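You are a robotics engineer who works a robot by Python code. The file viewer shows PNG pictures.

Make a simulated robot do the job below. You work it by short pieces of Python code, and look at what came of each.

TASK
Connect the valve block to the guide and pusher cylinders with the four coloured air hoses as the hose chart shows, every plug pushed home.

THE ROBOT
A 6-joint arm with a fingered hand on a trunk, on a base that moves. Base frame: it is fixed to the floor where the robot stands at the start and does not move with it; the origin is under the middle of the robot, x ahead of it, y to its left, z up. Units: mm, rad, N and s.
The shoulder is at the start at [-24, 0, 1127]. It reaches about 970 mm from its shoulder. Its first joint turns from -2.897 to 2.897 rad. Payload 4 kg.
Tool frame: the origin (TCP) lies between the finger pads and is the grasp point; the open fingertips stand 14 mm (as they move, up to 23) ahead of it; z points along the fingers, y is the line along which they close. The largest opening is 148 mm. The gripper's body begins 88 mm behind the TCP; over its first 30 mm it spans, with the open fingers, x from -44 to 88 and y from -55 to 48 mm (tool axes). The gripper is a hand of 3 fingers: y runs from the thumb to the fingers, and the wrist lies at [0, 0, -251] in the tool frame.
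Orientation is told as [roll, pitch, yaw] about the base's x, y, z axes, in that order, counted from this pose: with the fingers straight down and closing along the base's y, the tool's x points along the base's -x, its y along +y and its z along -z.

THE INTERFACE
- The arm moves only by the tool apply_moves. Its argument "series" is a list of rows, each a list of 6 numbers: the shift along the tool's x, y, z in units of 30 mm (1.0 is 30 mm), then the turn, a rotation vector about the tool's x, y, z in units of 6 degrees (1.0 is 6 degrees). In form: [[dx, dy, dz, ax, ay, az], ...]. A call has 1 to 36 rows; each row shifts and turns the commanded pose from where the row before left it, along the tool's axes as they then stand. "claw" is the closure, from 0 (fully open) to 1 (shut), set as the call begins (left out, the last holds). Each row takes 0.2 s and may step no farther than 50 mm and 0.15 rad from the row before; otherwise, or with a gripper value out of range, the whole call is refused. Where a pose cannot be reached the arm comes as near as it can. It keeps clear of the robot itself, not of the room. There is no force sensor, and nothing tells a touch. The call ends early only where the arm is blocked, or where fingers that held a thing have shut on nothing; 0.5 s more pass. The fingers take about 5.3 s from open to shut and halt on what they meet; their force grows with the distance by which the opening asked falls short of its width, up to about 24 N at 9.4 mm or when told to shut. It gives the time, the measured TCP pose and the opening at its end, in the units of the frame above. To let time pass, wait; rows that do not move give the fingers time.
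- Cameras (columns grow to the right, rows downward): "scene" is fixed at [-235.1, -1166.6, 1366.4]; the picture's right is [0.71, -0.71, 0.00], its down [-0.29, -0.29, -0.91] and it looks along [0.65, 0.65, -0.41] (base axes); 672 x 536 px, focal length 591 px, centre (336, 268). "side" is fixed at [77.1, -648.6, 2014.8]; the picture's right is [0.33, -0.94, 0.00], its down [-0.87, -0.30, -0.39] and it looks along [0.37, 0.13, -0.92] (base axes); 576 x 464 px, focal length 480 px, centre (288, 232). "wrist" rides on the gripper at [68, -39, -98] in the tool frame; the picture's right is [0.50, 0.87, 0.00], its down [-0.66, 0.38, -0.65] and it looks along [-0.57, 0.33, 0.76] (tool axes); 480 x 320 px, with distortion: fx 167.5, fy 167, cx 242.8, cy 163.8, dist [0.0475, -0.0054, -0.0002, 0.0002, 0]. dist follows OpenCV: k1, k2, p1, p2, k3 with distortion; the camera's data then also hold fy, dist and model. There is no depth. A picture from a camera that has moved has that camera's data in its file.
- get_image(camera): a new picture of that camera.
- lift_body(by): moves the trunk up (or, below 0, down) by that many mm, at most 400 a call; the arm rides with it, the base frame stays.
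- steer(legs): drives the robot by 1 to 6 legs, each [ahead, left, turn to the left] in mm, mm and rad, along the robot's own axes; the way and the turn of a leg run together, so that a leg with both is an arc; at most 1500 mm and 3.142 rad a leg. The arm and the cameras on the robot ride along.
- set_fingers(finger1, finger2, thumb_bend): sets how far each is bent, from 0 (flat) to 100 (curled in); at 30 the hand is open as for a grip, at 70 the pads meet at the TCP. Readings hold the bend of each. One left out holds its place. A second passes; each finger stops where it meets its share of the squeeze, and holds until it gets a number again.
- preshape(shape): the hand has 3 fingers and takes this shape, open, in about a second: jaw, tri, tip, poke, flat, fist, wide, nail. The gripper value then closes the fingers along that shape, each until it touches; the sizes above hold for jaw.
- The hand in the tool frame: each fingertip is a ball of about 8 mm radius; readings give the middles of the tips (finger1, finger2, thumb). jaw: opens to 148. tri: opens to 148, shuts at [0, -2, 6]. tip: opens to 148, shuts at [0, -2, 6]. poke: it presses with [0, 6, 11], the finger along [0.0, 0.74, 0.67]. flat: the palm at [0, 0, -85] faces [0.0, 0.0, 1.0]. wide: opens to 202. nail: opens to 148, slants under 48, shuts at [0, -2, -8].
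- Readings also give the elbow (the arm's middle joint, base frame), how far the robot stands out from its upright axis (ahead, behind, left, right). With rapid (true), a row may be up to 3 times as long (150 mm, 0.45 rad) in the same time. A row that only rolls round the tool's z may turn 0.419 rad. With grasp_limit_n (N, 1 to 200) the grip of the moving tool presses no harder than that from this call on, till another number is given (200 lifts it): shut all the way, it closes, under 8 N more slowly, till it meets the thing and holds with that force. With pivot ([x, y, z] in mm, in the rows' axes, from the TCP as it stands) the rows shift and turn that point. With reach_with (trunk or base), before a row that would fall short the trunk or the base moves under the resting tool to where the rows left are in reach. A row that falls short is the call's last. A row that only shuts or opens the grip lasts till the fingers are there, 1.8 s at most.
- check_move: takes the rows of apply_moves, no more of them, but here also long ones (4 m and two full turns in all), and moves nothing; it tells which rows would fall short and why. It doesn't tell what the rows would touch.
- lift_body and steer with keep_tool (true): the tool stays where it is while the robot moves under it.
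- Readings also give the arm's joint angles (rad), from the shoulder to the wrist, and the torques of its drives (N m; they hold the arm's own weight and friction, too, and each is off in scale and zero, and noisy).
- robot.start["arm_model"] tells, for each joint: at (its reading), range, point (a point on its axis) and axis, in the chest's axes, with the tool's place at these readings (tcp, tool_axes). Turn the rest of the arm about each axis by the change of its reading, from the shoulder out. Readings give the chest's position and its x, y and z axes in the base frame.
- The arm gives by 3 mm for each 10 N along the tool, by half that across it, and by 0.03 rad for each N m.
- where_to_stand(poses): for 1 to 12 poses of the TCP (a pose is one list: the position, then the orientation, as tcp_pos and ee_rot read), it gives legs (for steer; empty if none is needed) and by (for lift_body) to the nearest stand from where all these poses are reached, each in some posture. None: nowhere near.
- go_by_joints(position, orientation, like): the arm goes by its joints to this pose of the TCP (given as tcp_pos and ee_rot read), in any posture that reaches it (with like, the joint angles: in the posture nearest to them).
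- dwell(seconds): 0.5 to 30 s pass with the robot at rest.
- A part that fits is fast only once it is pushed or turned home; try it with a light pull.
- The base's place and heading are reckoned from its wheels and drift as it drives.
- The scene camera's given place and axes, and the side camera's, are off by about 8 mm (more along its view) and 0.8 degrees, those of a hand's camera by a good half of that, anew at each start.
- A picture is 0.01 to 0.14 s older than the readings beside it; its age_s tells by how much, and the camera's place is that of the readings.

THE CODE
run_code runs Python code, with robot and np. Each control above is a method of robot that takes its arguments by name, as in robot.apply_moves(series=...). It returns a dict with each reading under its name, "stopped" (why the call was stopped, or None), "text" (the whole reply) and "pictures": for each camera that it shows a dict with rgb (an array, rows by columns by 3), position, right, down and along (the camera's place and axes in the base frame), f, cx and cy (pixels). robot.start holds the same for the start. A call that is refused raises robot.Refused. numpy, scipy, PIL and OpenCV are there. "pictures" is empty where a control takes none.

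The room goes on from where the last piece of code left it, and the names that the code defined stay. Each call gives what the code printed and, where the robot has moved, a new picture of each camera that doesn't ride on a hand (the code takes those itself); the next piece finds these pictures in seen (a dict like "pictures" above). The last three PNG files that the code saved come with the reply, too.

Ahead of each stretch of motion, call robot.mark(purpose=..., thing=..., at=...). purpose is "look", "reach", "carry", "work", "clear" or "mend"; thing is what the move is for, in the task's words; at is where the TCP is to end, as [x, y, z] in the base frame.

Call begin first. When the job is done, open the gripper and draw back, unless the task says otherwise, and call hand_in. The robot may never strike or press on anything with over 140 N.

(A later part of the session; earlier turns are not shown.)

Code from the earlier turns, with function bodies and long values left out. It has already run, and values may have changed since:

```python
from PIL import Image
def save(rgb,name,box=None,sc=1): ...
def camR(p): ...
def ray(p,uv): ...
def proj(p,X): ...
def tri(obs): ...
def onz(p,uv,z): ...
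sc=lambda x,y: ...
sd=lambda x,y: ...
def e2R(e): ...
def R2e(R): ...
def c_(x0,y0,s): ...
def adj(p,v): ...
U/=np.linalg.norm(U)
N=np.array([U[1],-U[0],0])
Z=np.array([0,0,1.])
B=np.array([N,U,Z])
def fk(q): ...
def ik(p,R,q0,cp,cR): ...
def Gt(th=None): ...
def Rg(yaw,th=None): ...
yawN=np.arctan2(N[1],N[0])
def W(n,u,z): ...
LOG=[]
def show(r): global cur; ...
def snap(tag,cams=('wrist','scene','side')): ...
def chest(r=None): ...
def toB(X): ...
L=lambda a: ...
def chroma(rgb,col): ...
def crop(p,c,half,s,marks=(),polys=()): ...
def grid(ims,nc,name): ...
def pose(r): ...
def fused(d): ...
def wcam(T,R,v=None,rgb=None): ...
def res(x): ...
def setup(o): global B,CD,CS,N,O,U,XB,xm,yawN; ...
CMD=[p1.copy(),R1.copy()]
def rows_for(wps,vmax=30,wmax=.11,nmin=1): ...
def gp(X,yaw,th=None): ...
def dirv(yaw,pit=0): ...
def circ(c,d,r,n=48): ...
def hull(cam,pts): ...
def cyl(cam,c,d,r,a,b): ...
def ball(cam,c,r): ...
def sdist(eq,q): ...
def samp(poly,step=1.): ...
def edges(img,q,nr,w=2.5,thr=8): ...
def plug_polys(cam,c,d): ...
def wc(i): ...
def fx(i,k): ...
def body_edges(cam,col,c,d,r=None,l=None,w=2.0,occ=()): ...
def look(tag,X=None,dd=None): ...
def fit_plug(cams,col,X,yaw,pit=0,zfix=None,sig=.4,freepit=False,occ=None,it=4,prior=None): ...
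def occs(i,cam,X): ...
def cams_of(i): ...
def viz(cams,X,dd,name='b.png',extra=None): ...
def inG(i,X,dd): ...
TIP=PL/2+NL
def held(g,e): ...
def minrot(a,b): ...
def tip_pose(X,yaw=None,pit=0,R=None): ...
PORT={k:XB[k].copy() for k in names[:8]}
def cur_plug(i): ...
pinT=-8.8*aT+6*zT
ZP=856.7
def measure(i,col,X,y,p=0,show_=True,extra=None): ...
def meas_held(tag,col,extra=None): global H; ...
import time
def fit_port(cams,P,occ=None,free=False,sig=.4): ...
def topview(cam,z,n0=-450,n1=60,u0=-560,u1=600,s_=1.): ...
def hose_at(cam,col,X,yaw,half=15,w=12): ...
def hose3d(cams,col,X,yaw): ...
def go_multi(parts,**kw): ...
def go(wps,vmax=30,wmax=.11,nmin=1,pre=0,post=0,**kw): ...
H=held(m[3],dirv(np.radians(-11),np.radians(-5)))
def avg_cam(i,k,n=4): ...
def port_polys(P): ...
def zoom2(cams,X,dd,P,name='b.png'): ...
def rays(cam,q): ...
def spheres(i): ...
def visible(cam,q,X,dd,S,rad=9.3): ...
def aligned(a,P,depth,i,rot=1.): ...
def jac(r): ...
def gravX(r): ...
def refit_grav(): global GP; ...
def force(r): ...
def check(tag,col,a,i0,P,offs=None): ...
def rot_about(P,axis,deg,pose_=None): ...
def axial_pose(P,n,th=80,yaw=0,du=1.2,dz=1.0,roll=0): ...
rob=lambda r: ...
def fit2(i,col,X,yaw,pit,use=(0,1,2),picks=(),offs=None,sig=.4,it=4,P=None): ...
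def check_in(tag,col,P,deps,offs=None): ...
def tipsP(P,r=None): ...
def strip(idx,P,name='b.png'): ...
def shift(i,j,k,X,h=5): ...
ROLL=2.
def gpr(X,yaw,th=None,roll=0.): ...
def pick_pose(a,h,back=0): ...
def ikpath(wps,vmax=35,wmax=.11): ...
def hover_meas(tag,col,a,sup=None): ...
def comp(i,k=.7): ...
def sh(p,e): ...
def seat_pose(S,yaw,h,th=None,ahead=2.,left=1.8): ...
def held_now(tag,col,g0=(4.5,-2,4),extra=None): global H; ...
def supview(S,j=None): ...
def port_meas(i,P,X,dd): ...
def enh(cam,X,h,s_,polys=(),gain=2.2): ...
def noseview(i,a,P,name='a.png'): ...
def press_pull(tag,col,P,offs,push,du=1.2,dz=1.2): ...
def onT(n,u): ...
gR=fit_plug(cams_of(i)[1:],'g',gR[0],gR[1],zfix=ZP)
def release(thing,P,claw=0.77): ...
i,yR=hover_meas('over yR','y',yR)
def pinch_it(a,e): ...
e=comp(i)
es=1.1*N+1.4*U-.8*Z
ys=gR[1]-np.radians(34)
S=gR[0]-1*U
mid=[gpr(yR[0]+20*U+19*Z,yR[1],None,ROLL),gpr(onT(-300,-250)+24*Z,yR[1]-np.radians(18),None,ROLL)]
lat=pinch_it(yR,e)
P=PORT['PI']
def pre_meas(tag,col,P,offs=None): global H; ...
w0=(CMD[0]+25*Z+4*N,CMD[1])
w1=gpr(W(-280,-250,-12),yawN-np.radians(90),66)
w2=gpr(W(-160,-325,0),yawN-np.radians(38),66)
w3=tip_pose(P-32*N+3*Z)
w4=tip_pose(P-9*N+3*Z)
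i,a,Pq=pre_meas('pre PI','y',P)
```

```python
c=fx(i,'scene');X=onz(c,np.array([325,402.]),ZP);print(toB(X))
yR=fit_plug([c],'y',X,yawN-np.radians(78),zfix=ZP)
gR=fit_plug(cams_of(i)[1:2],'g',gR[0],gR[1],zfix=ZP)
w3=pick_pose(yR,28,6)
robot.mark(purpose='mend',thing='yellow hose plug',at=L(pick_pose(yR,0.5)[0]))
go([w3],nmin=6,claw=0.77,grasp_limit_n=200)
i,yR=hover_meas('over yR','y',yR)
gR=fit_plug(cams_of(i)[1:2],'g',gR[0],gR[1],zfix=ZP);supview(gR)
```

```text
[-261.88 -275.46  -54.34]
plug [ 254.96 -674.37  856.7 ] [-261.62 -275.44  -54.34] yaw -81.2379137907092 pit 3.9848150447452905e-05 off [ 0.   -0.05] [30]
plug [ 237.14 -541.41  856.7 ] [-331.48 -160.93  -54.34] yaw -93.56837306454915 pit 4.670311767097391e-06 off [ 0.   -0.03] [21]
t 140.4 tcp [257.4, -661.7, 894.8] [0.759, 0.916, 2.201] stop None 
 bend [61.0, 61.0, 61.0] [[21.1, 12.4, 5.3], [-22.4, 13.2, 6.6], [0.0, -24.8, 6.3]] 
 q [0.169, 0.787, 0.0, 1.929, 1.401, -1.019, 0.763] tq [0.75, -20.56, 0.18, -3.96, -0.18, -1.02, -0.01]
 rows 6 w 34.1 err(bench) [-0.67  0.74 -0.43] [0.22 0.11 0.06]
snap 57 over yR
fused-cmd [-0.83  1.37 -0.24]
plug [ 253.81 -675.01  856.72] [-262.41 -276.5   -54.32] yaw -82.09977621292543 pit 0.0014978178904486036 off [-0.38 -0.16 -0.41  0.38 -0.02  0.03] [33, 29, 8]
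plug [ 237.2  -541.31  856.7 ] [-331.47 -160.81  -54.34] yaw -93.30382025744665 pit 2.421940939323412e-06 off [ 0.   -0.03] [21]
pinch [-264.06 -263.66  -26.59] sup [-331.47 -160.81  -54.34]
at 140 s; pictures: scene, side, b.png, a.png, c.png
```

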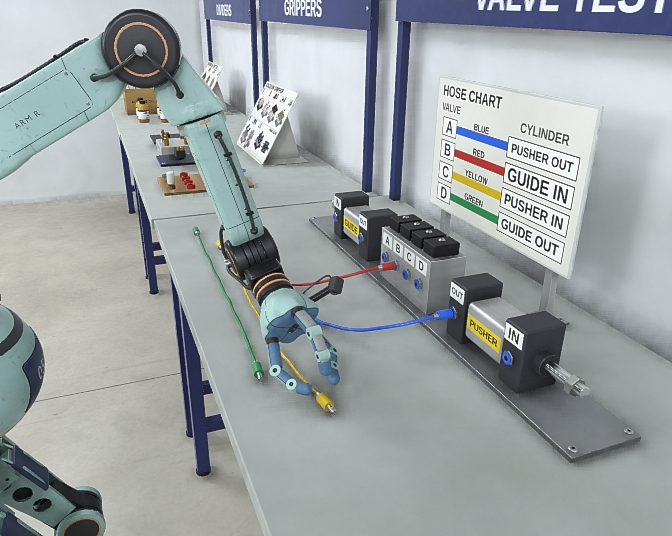

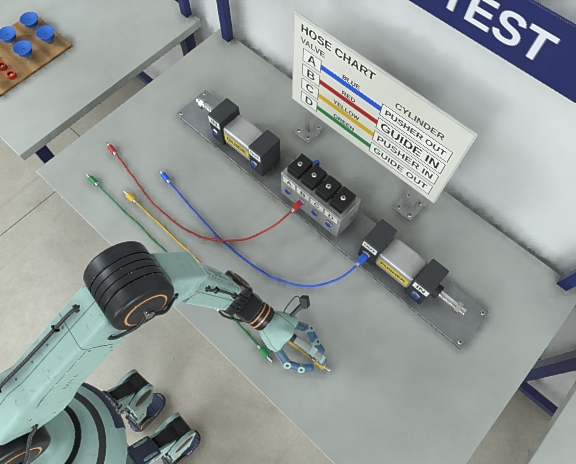

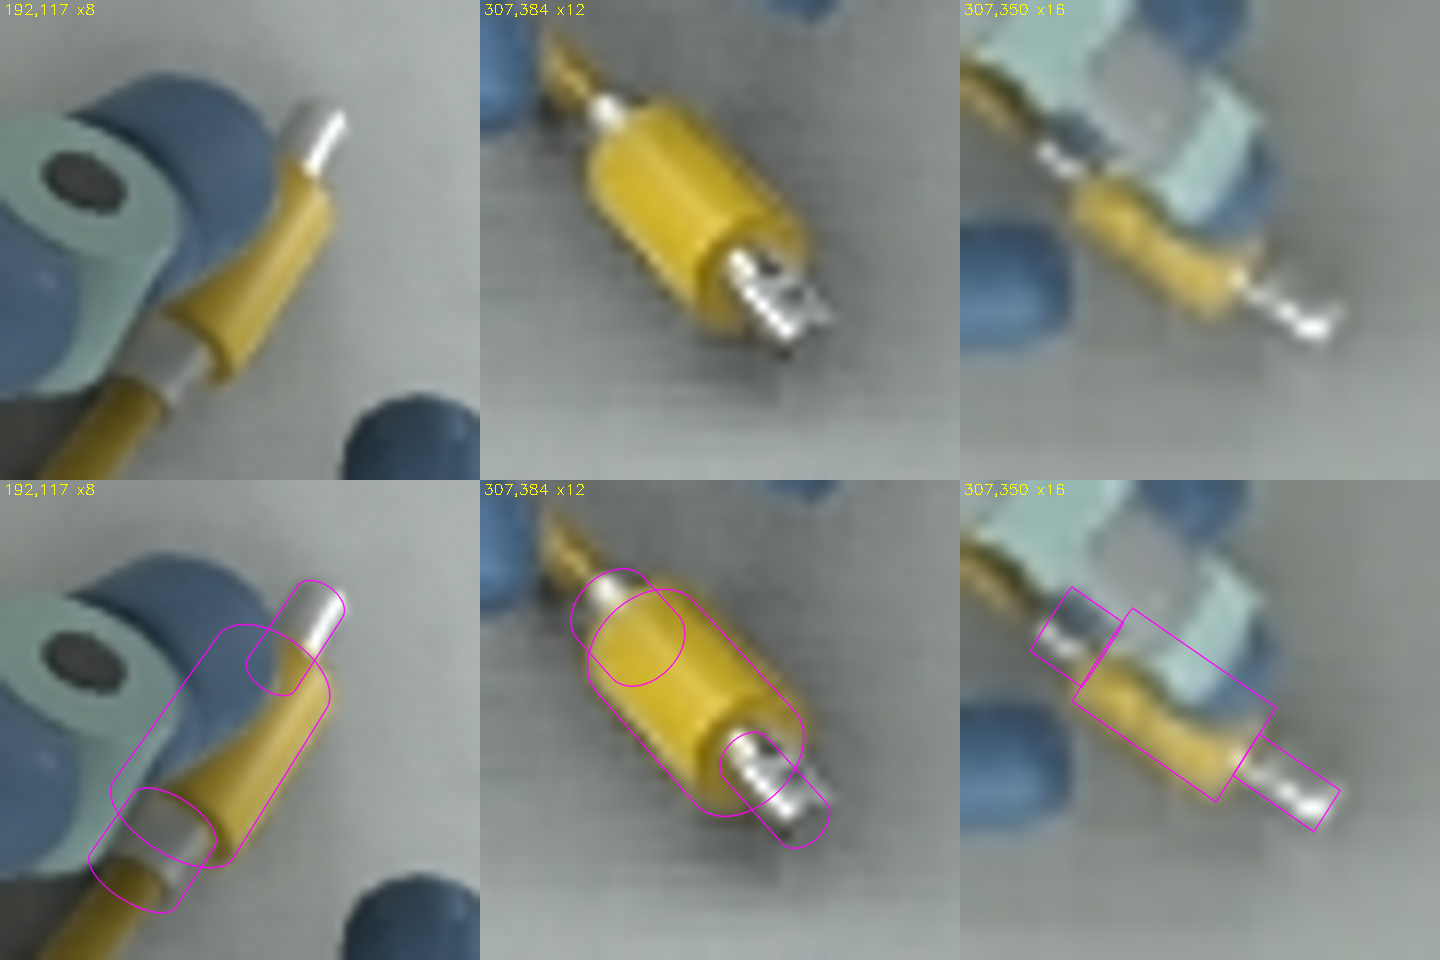

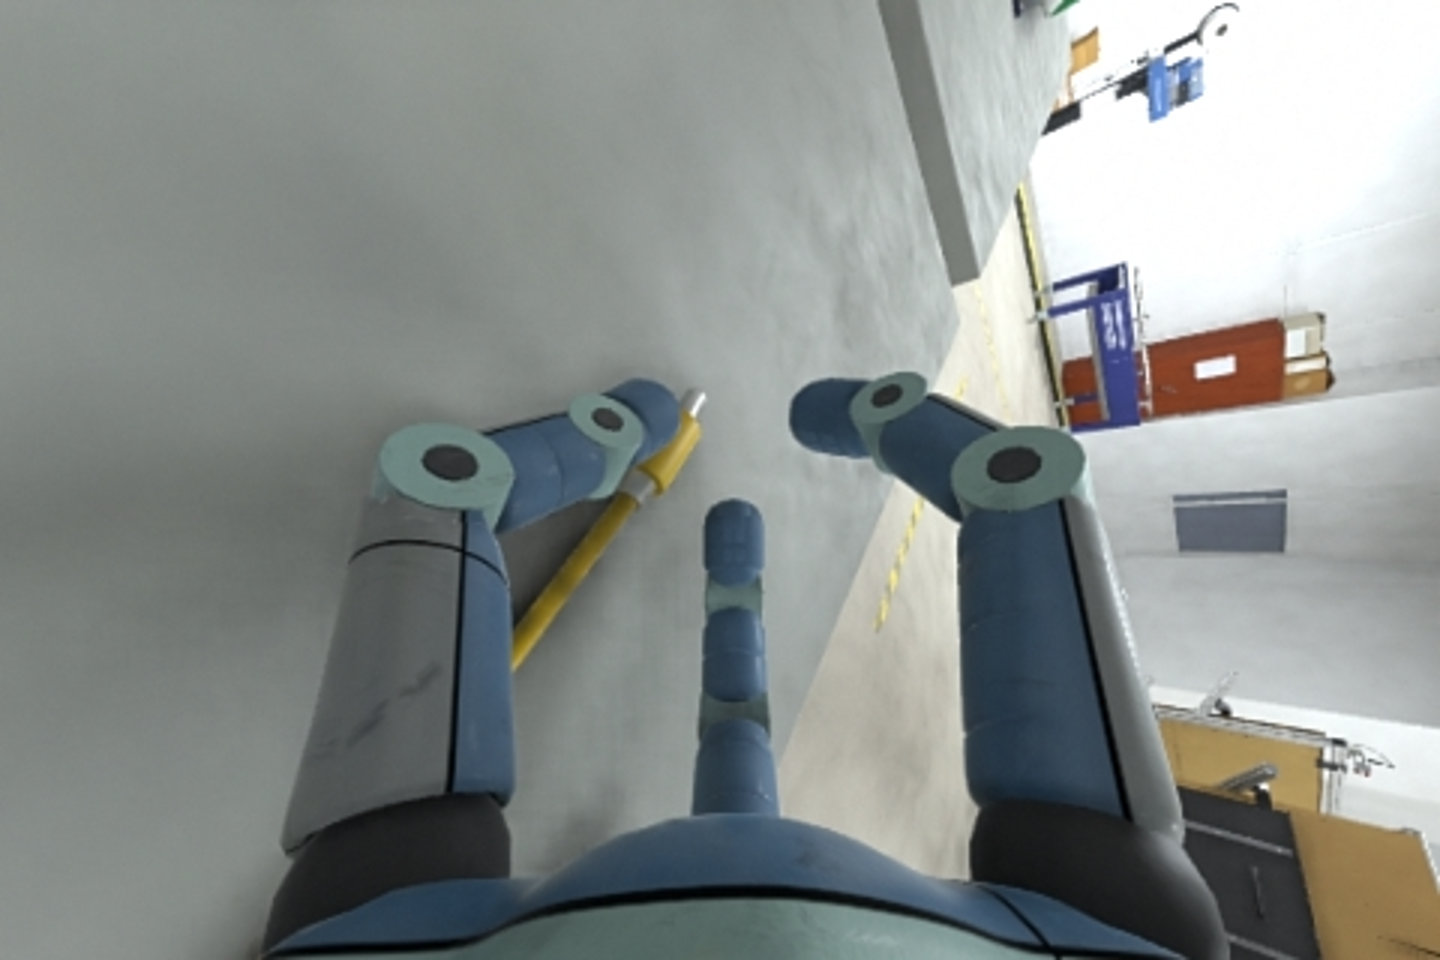

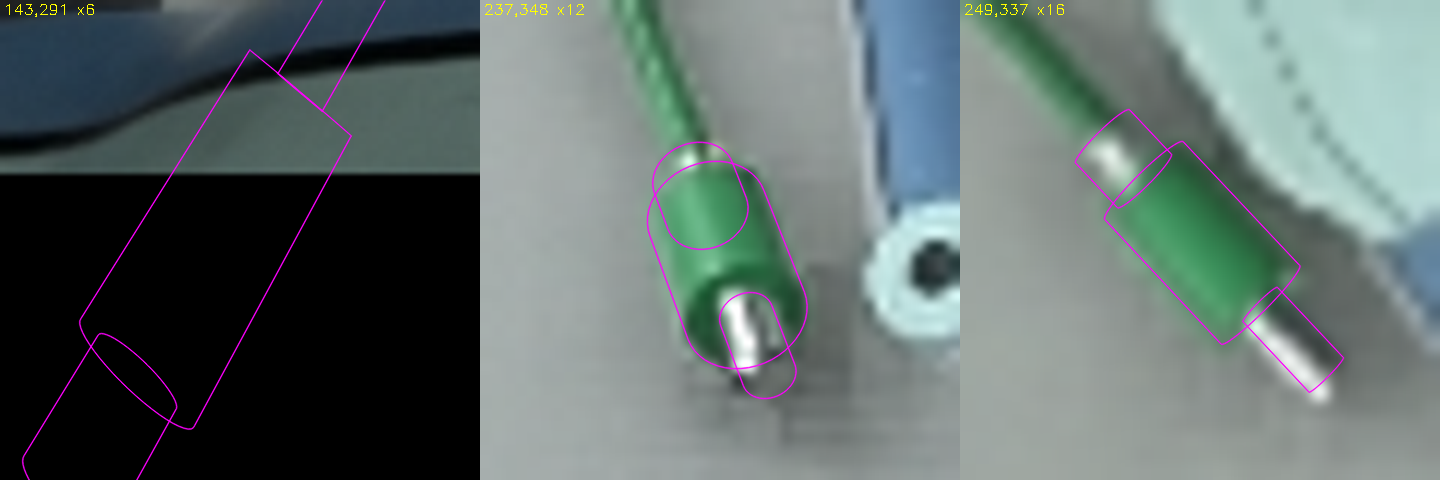

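```python
def pinch_it(a,e,claw=0.90):
    go([sh(pick_pose(a,5.8),e)],nmin=4);print(force(cur))
    go([sh(pick_pose(a,0.4),e)],nmin=3,post=2,claw=claw,grasp_limit_n=4);print(force(cur))
    g=(np.array(cur['fingertips'])-pinT)@Gt();lat=(g[1,1]+g[2,1])/2-.8;print('tips G',g.round(1).tolist(),'lat',lat);return lat
e=comp(i);es=0.9*N+1.1*U-.8*Z;ys=gR[1]-np.radians(32);S=gR[0]-1.2*U-.2*N
mid=[gpr(yR[0]+12*U-4*N+20*Z,yR[1]-.05,None,ROLL)]
lat=pinch_it(yR,e)
robot.mark(purpose='mend',thing='yellow hose plug',at=L(seat_pose(S,ys,8.5)[0]))
go_multi([(mid+[sh(seat_pose(S,ys,25,None,2.5,-lat),es)],38,.115,5),([sh(seat_pose(S,ys,7.2,None,2.5,-lat),es)],30,.11,3)]);print(force(cur))
i,m=held_now('on plug','y');supview(gR)
```

```text
t 141.5 tcp [255.9, -668.4, 874.2] [0.764, 0.912, 2.185] stop None 
 bend [61.0, 61.0, 61.0] [[21.1, 12.4, 5.3], [-21.4, 12.6, 5.7], [0.0, -24.8, 6.3]] 
 q [0.182, 0.846, 0.0, 1.885, 1.4, -1.021, 0.777] tq [0.42, -19.89, 0.07, -3.52, -0.06, -0.69, 0.06]
 rows 4 w 33.5 err(bench) [-0.14  1.93  0.98] [ 0.19  0.39 -0.22]
[-0.07  0.42 -1.69]
t 142.6 tcp [255.5, -668.6, 868.1] [0.764, 0.912, 2.185] stop None 
 bend [69.0, 67.0, 65.0] [[11.2, 5.9, 3.4], [-12.0, 9.1, 5.6], [-0.2, -14.7, 5.2]] 
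 q [0.182, 0.859, 0.0, 1.878, 1.398, -1.021, 0.782] tq [0.86, -19.98, 0.24, -3.89, -0.33, -0.75, 0.13]
 rows 5 w 18.6 err(bench) [-0.42  1.59  0.28] [ 0.19  0.39 -0.22]
[ 1.23 -1.28 -2.04]
tips G [[7.1, 0.5, 20.4], [0.9, -13.9, 2.8], [-0.2, 12.6, 1.5]] lat -1.4251288694035706
t 145.6 tcp [241.4, -538.9, 874.5] [0.766, 0.918, 1.431] stop None 
 bend [66.0, 67.0, 65.0] [[12.2, 7.8, 4.4], [-12.5, 9.4, 4.8], [-0.2, -14.7, 5.2]] 
 q [0.023, 0.958, 0.0, 1.536, 2.29, -1.436, 0.656] tq [0.24, -21.73, 0.05, -3.79, -0.15, -0.18, 0.07]
 rows 12 w 19.0 err(bench) [ 0.78  3.52 -0.73] [ 0.06  0.13 -0.31]
[ 0.52 -0.04 -3.87]
snap 58 on plug
fused-cmd [0.18 2.54 0.21] tips G [[8.8, -0.7, 21.6], [0.1, -14.4, 2.9], [-0.2, 12.6, 1.5]]
plug [ 234.37 -542.82  872.46] [-333.45 -163.34  -38.58] yaw -124.44757933823938 pit -4.045686445418516 off [-0.2  -0.12 -0.74 -0.25  0.    0.  ] [32, 13, 0]
in G [ 5.37 -0.38  7.56] yaw 1.0 pit -4.2 tip [31.79  0.09  5.61]
  tip along 2.3 [ 1.05 -0.31 14.23] 14.3
  tip along -5.2 [ -0.12 -13.91  -5.01] 14.8
  tip along -4.8 [-0.71 13.1  -6.42] 14.6
pinch [-329.81 -159.36  -46.13] sup [-331.47 -160.81  -54.34]
at 146 s; pictures: scene, side, a.png, b.png, c.png
```

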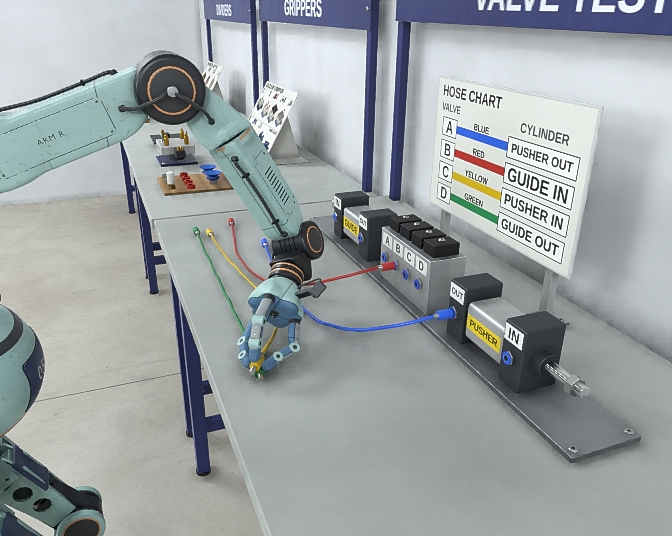

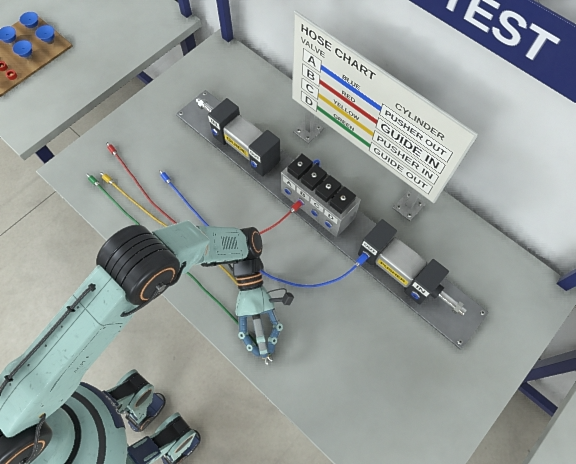

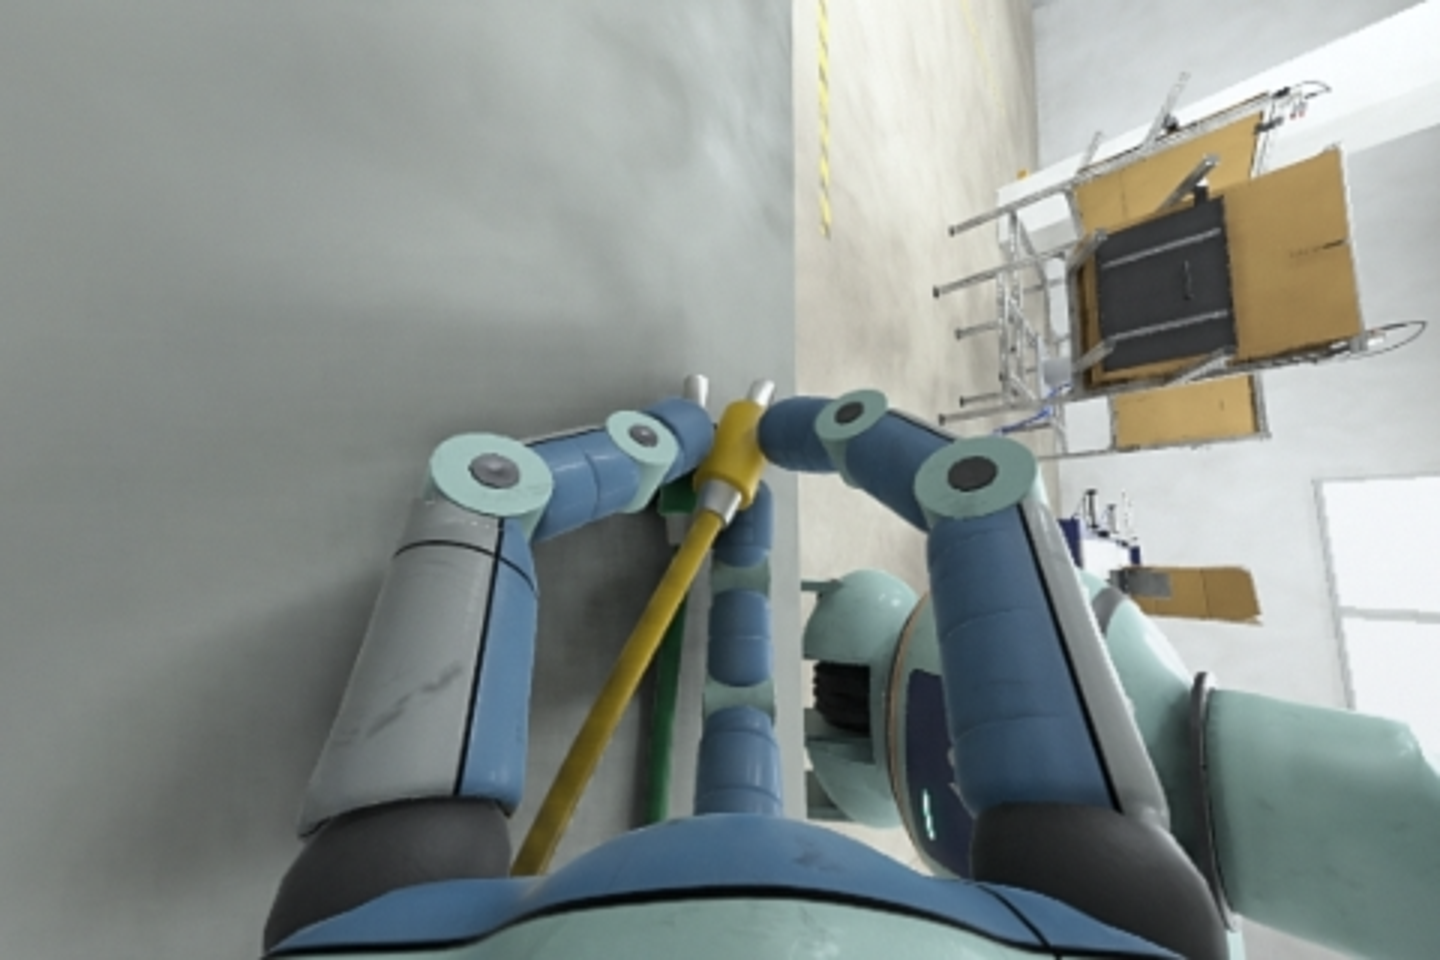

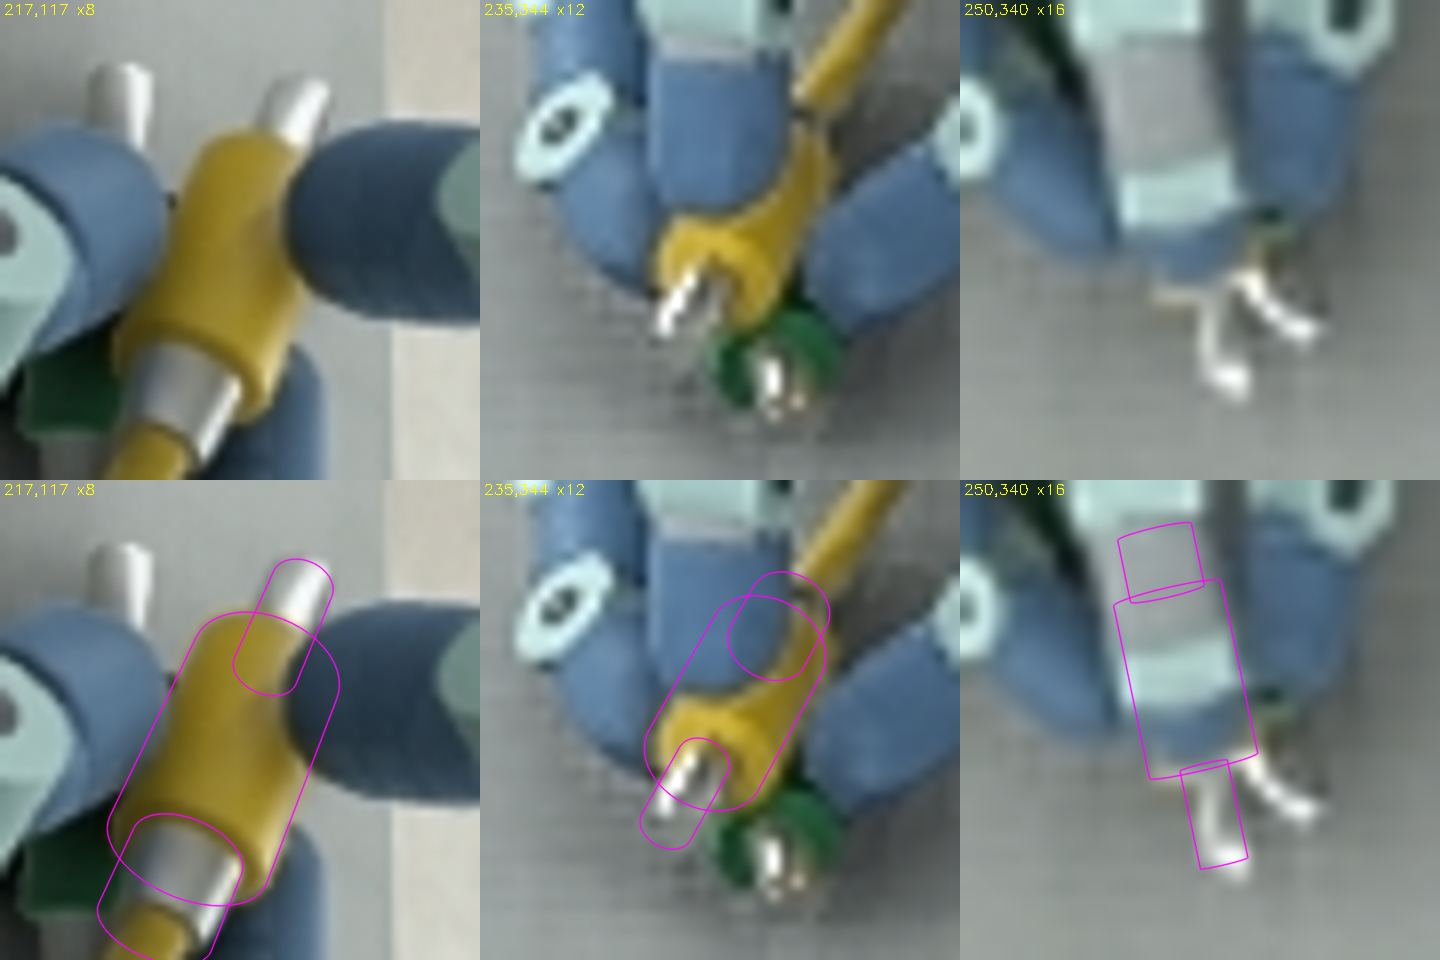

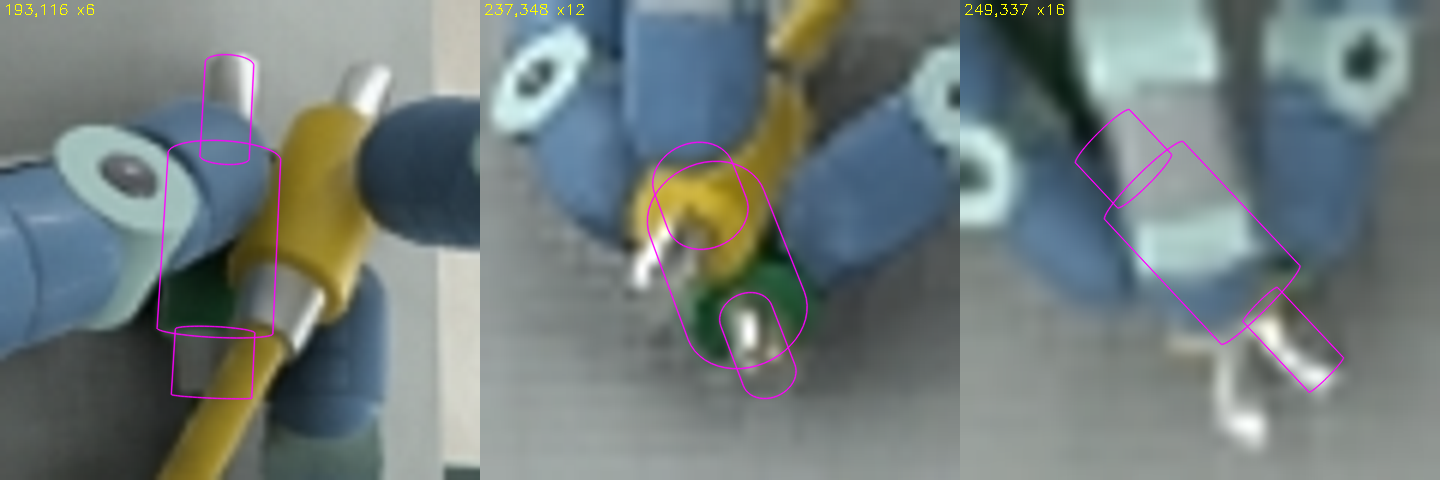

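```python
P=W(-2.3,-340.2,0)
w0=(CMD[0]+22*Z+4*N,CMD[1]);w1=gpr(W(-280,-250,-22),yawN-np.radians(90),66);w2=gpr(W(-160,-325,-12),yawN-np.radians(38),66);w3=tip_pose(P-32*N+2*Z);w4=tip_pose(P-9*N+2*Z)
robot.mark(purpose='carry',thing='yellow hose plug to pusher IN',at=L(w4[0]))
go([w0,w1,w2,w3,w4],vmax=35,wmax=.112)
time.sleep(1.5)
i,a,Pq=pre_meas('pre PI','y',P)
```

```text
t 151.2 tcp [427.2, -819.6, 917.2] [0.892, 0.932, -2.579] stop None 
 bend [69.0, 66.0, 66.0] [[11.5, 6.3, 3.5], [-13.4, 10.6, 5.4], [0.3, -16.0, 6.1]] 
 q [0.658, 1.023, 0.0, 1.33, -0.991, -0.754, 1.712] tq [2.27, -25.59, 0.35, -6.27, 0.57, -0.94, 0.01]
 rows 26 w 16.1 err(bench) [-0.57  0.7   1.69] [-0.06  0.2  -0.05]
snap 59 pre PI
fused-cmd [-1.22  0.56  1.32] tips G [[7.4, 0.3, 20.8], [0.6, -15.9, 2.5], [0.6, 14.0, 0.9]]
plug [ 431.28 -822.9   910.82] [ -40.4  -340.37   -0.22] yaw -10.648690364340805 pit 7.756502466100868 off [-0.14  0.1   0.25 -0.23  0.    0.  ] [31, 8, 0]
port [ 467.65 -837.69  911.61] [  -1.16 -339.26    0.57] [9.2 4.5 2.3] off [-0.14  0.24 -0.09 -0.69  0.11 -0.79] [(85, 39), (41, 23), (29, 0)]
fit2 c [ -40.27 -340.84   -1.09] tip [ -14.48 -345.      3.35] yaw -9.2 pit 9.7 sd [0.56 0.81] off [-0.56  0.38  0.26 -0.17 -0.    0.  ] [41, 25, 21, 0] cost 7
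in G [ 3.83 -1.6   3.26] yaw -8.0 pit 5.6 tip [29.95 -5.25  5.83]
tip-port [-13.32  -5.74   2.79]
at 154 s; pictures: scene, side, a.png, b.png, c.png
```

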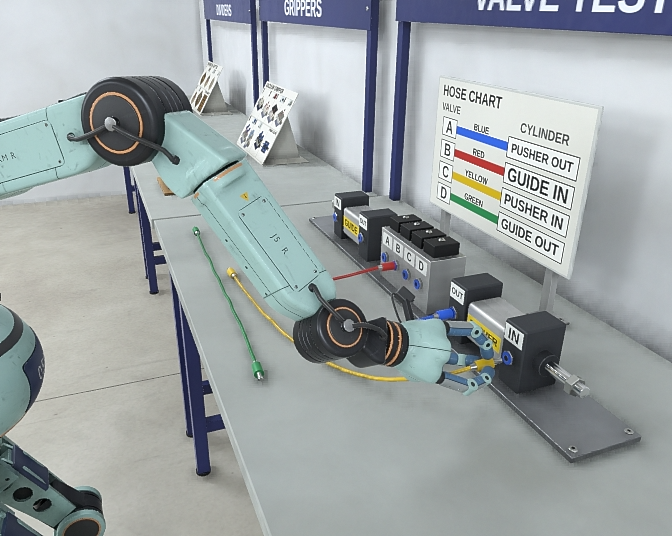

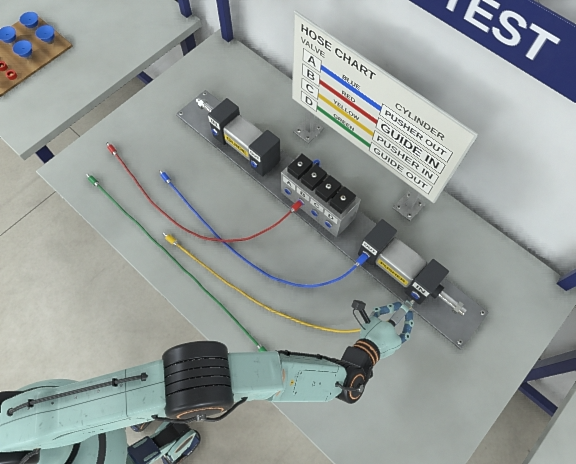

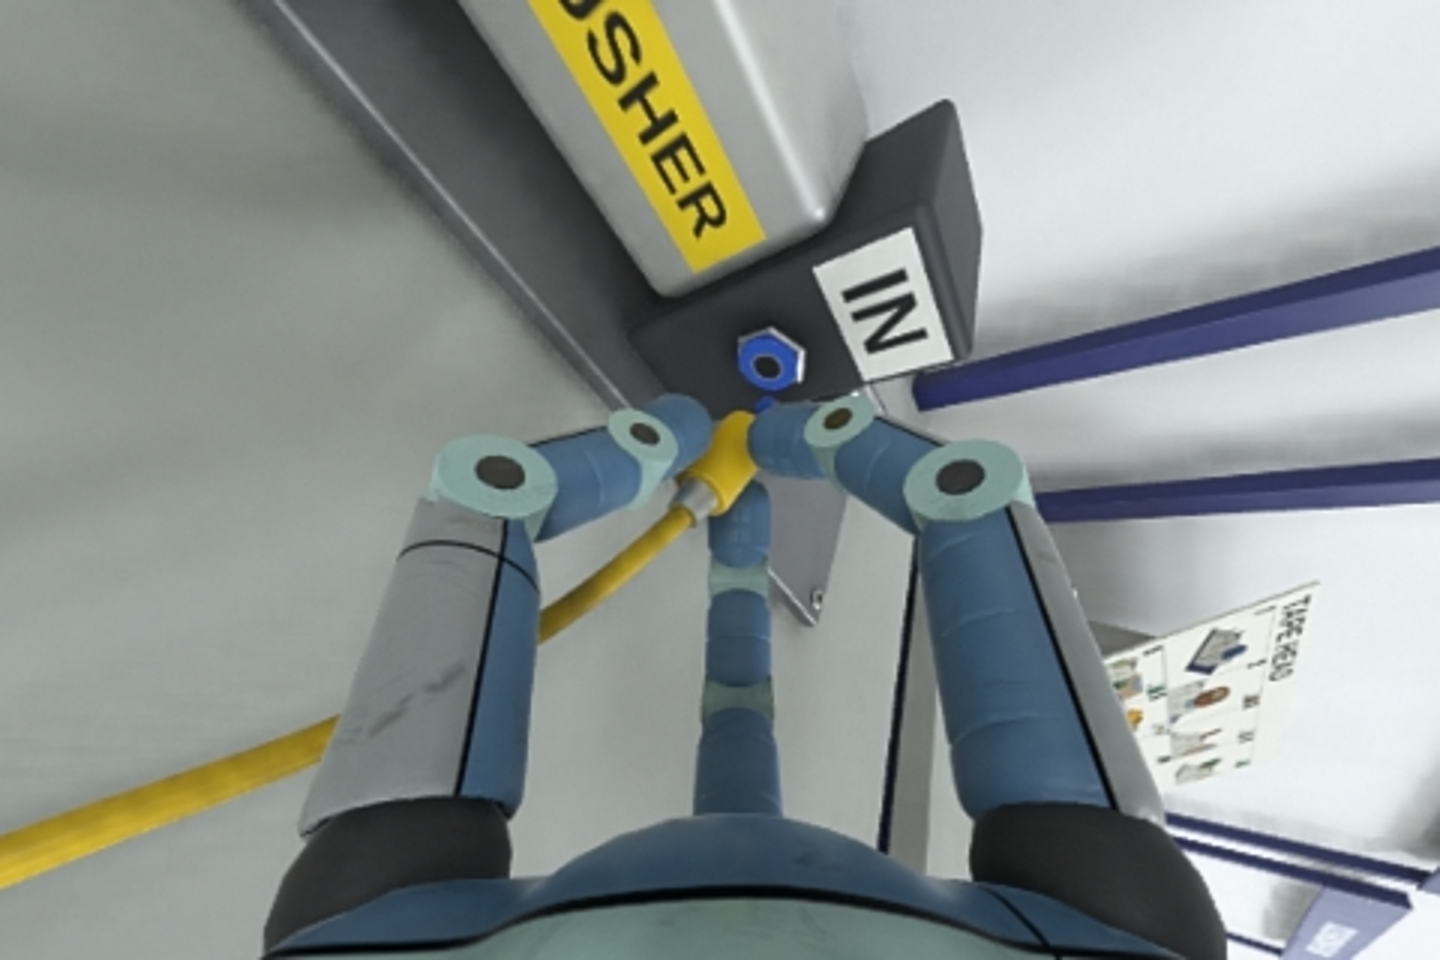

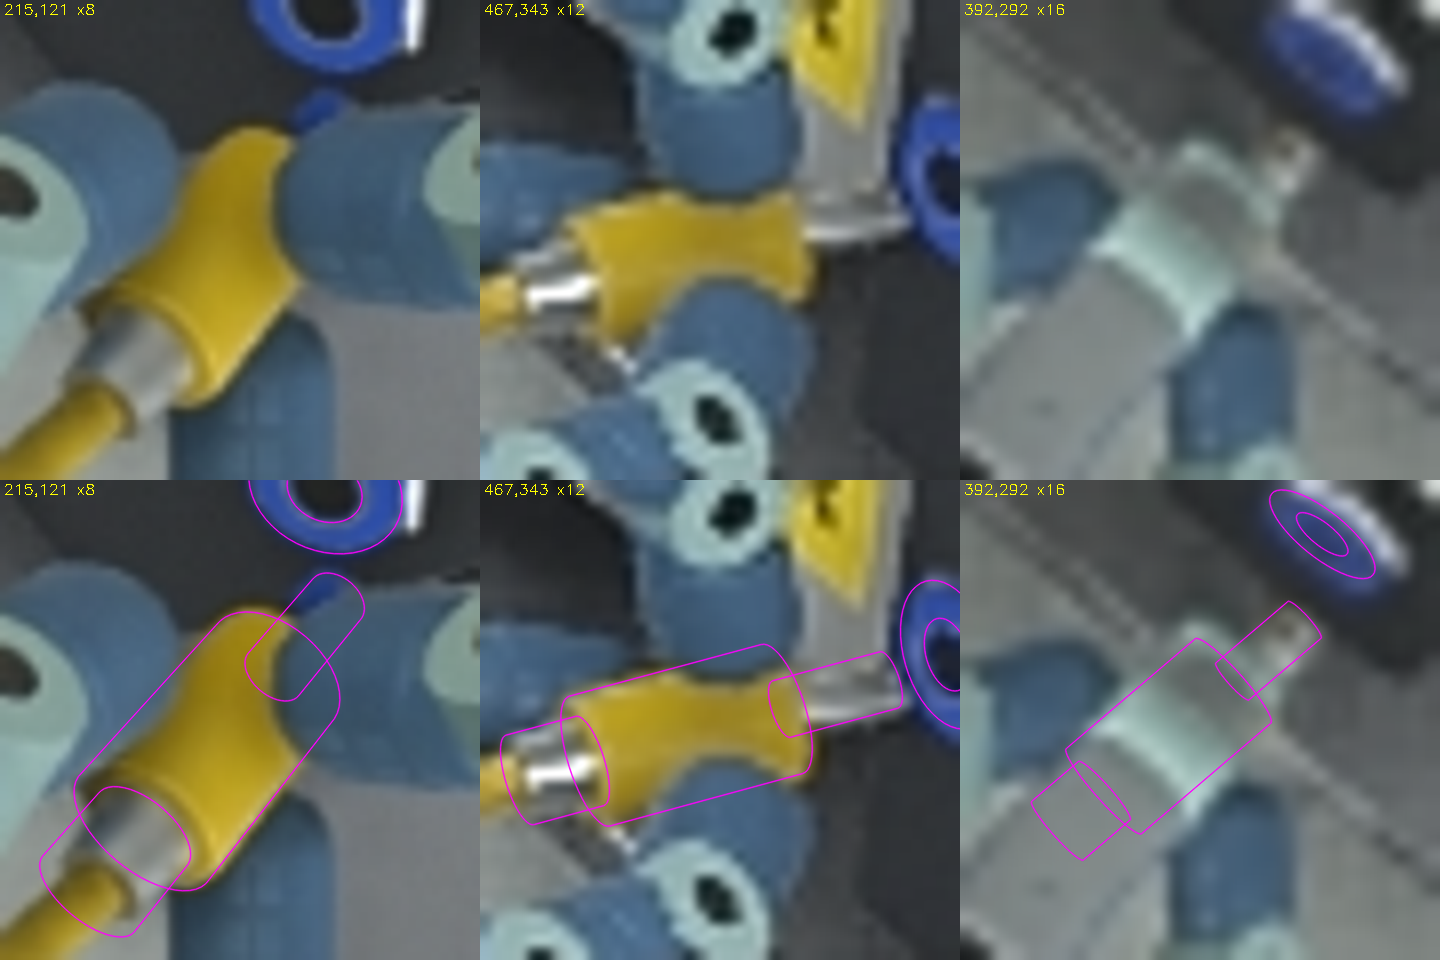

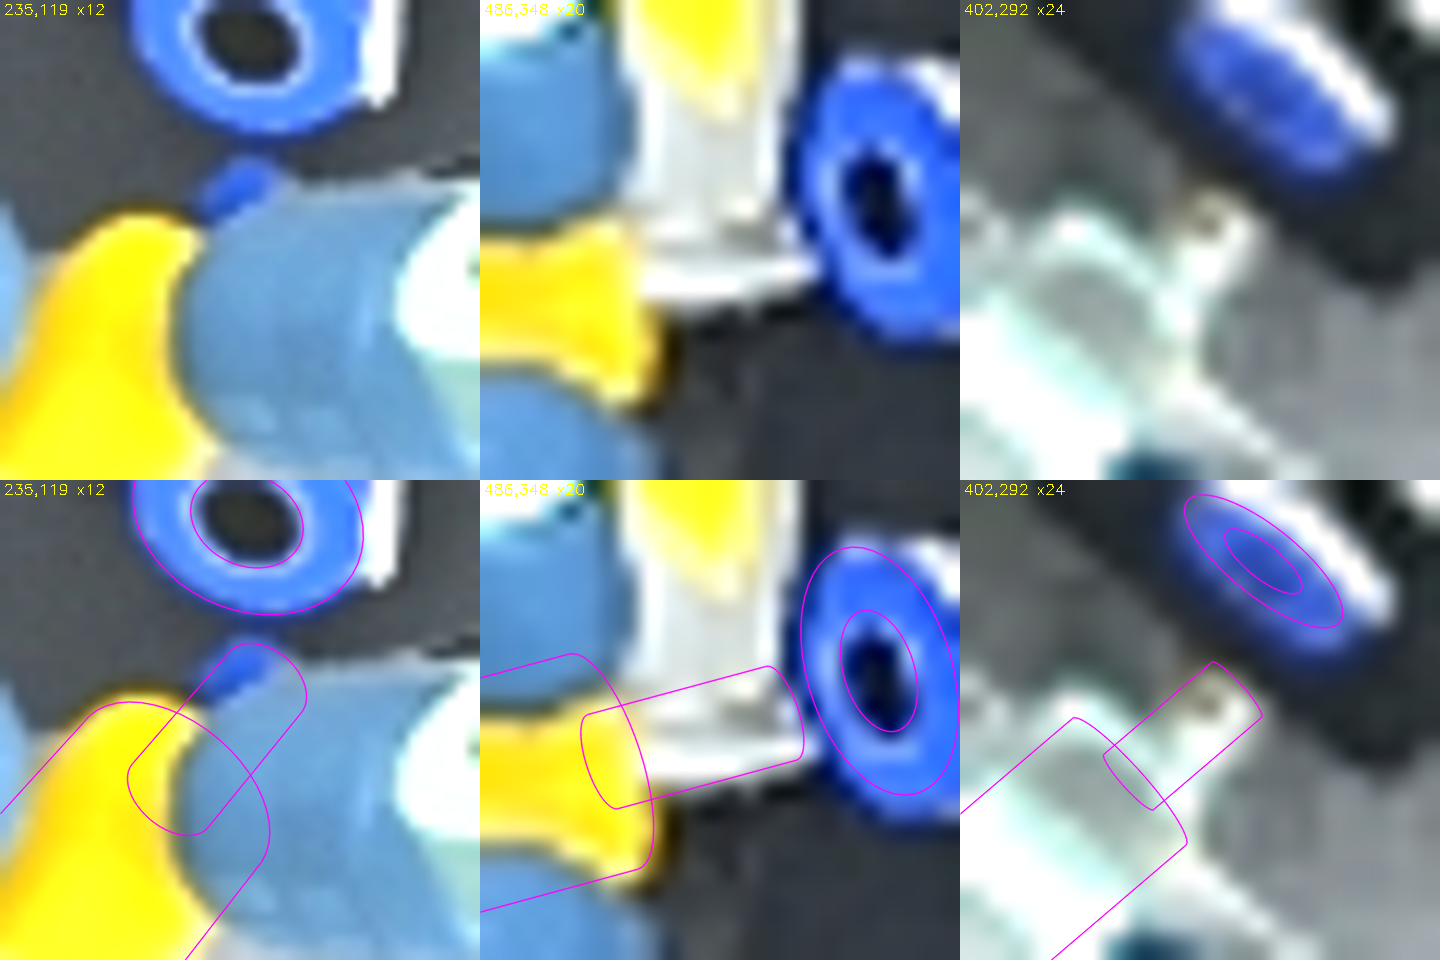

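```python
def quick(tag,col,a,i0,P,offs):
    T0,R0_=fused(LOG[i0]);snap(tag);i=len(LOG)-1;T,R=fused(LOG[i]);X=T+R@R0_.T@(a[0]-T0);dd=R@R0_.T@dirv(a[1],a[2])
    a=fit2(i,col,X,np.arctan2(dd[1],dd[0]),np.arcsin(dd[2]),offs=offs,it=3);dd=dirv(a[1],a[2]);inG(i,a[0],dd);e=B@(a[0]+TIP*dd-P);print('tip-port',e);return i,a,e
def insert(tag,col,a,i,P,offs,rot=.85,push=11.5,fresh=True,bias=np.zeros(3),**kw):
    if fresh: i,a,e=quick('again '+tag,col,a,i,P,offs)
    go([aligned(a,P+bias,-2.,i,rot)],nmin=3)
    if cur['stopped']: return i,a
    i,a,e=quick('mouth '+tag,col,a,i,P,offs);i1,a1=i,a;e=e-B@bias
    if np.hypot(e[1],e[2])<3.5 and -5<e[0]<1.5:
        c=CMD[0]-e[1]*U-e[2]*Z;parts=[([(c+max(0,-1.5-e[0])*N,CMD[1])],30,.11,1),1] if np.hypot(e[1],e[2])>.7 else []
        go_multi(parts+[([(c+(push-1-e[0])*N,CMD[1])],30,.11,4)],**kw);tipsP(P)
        i,a,e=quick('in '+tag,col,a,i,P,offs)
    noseview(i1,a1,P,'a.png');viz(cams_of(i),a[0],dirv(a[1],a[2]),extra=port_polys(P));return i,a
OFFP=[-.2,.25,0,-.6,.1,-.75]
robot.mark(purpose='work',thing='yellow hose plug into pusher IN',at=L(aligned(a,Pq,14,i)[0]))
i,a=insert('PI','y',a,i,Pq,OFFP)
```

```text
snap 60 again PI
fit2 c [ -40.17 -340.73   -0.37] tip [ -14.33 -344.45    4.21] yaw -8.2 pit 10.0 sd [0.57 0.8 ] off [-0.29  0.22  0.14 -0.49  0.1  -0.75] [42, 26, 21, 0] cost 9
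in G [ 3.98 -1.49  3.98] yaw -7.0 pit 5.9 tip [30.15 -4.7   6.68]
tip-port [-13.18  -5.19   3.65]
t 155.1 tcp [437.3, -824.2, 917.2] [0.693, 0.847, -2.61] stop None 
 bend [68.0, 65.0, 66.0] [[11.8, 6.8, 4.7], [-12.7, 9.8, 5.3], [0.3, -16.0, 6.1]] 
 q [0.668, 1.049, 0.0, 1.141, -1.463, -0.693, 2.117] tq [2.26, -26.14, 0.13, -7.07, 0.61, -0.55, 0.05]
 rows 3 w 15.7 err(bench) [-0.82 -0.81  0.63] [0.04 0.37 0.15]
snap 61 mouth PI
fit2 c [ -29.99 -338.93   -0.75] tip [  -3.76 -340.59    2.67] yaw -3.6 pit 7.4 sd [0.61 0.89] off [ 0.03  0.14 -0.08 -0.46  0.1  -0.75] [45, 21, 23, 0] cost 5
in G [ 3.15 -0.95  4.16] yaw -9.6 pit 12.0 tip [28.71 -5.28  9.65]
tip-port [-2.6  -1.33  2.11]
t 158.0 tcp [450.6, -828.3, 914.8] [0.693, 0.847, -2.61] stop None 
 bend [68.0, 66.0, 65.0] [[11.3, 7.3, 4.9], [-12.7, 9.8, 5.3], [0.3, -16.0, 6.1]] 
 q [0.653, 1.079, 0.0, 1.08, -1.492, -0.677, 2.166] tq [1.27, -26.99, 0.11, -7.74, 0.91, -0.73, 0.0]
 rows 6 w 16.3 err(bench) [-0.1  -0.53  0.33] [0.04 0.37 0.15]
  tips [[-8.3, 2.1, 12.3], [-16.4, -12.8, -4.9], [-19.6, 15.9, -6.5]] mean [-14.8   1.7   0.3] r [13.5 16.  16. ] F [ 3.   0.  -0.1]
snap 62 in PI
fit2 c [ -20.4  -337.77   -3.23] tip [   5.77 -340.58   -0.19] yaw -6.1 pit 6.6 sd [1.26 1.99] off [-0.08  0.07  0.04 -0.44  0.1  -0.75] [35, 0, 16, 0] cost 2
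in G [-0.27 -1.    3.4 ] yaw -12.1 pit 11.2 tip [25.15 -6.48  8.54]
tip-port [ 6.93 -1.31 -0.76]
at 158 s; pictures: scene, side, a.png, b.png
```

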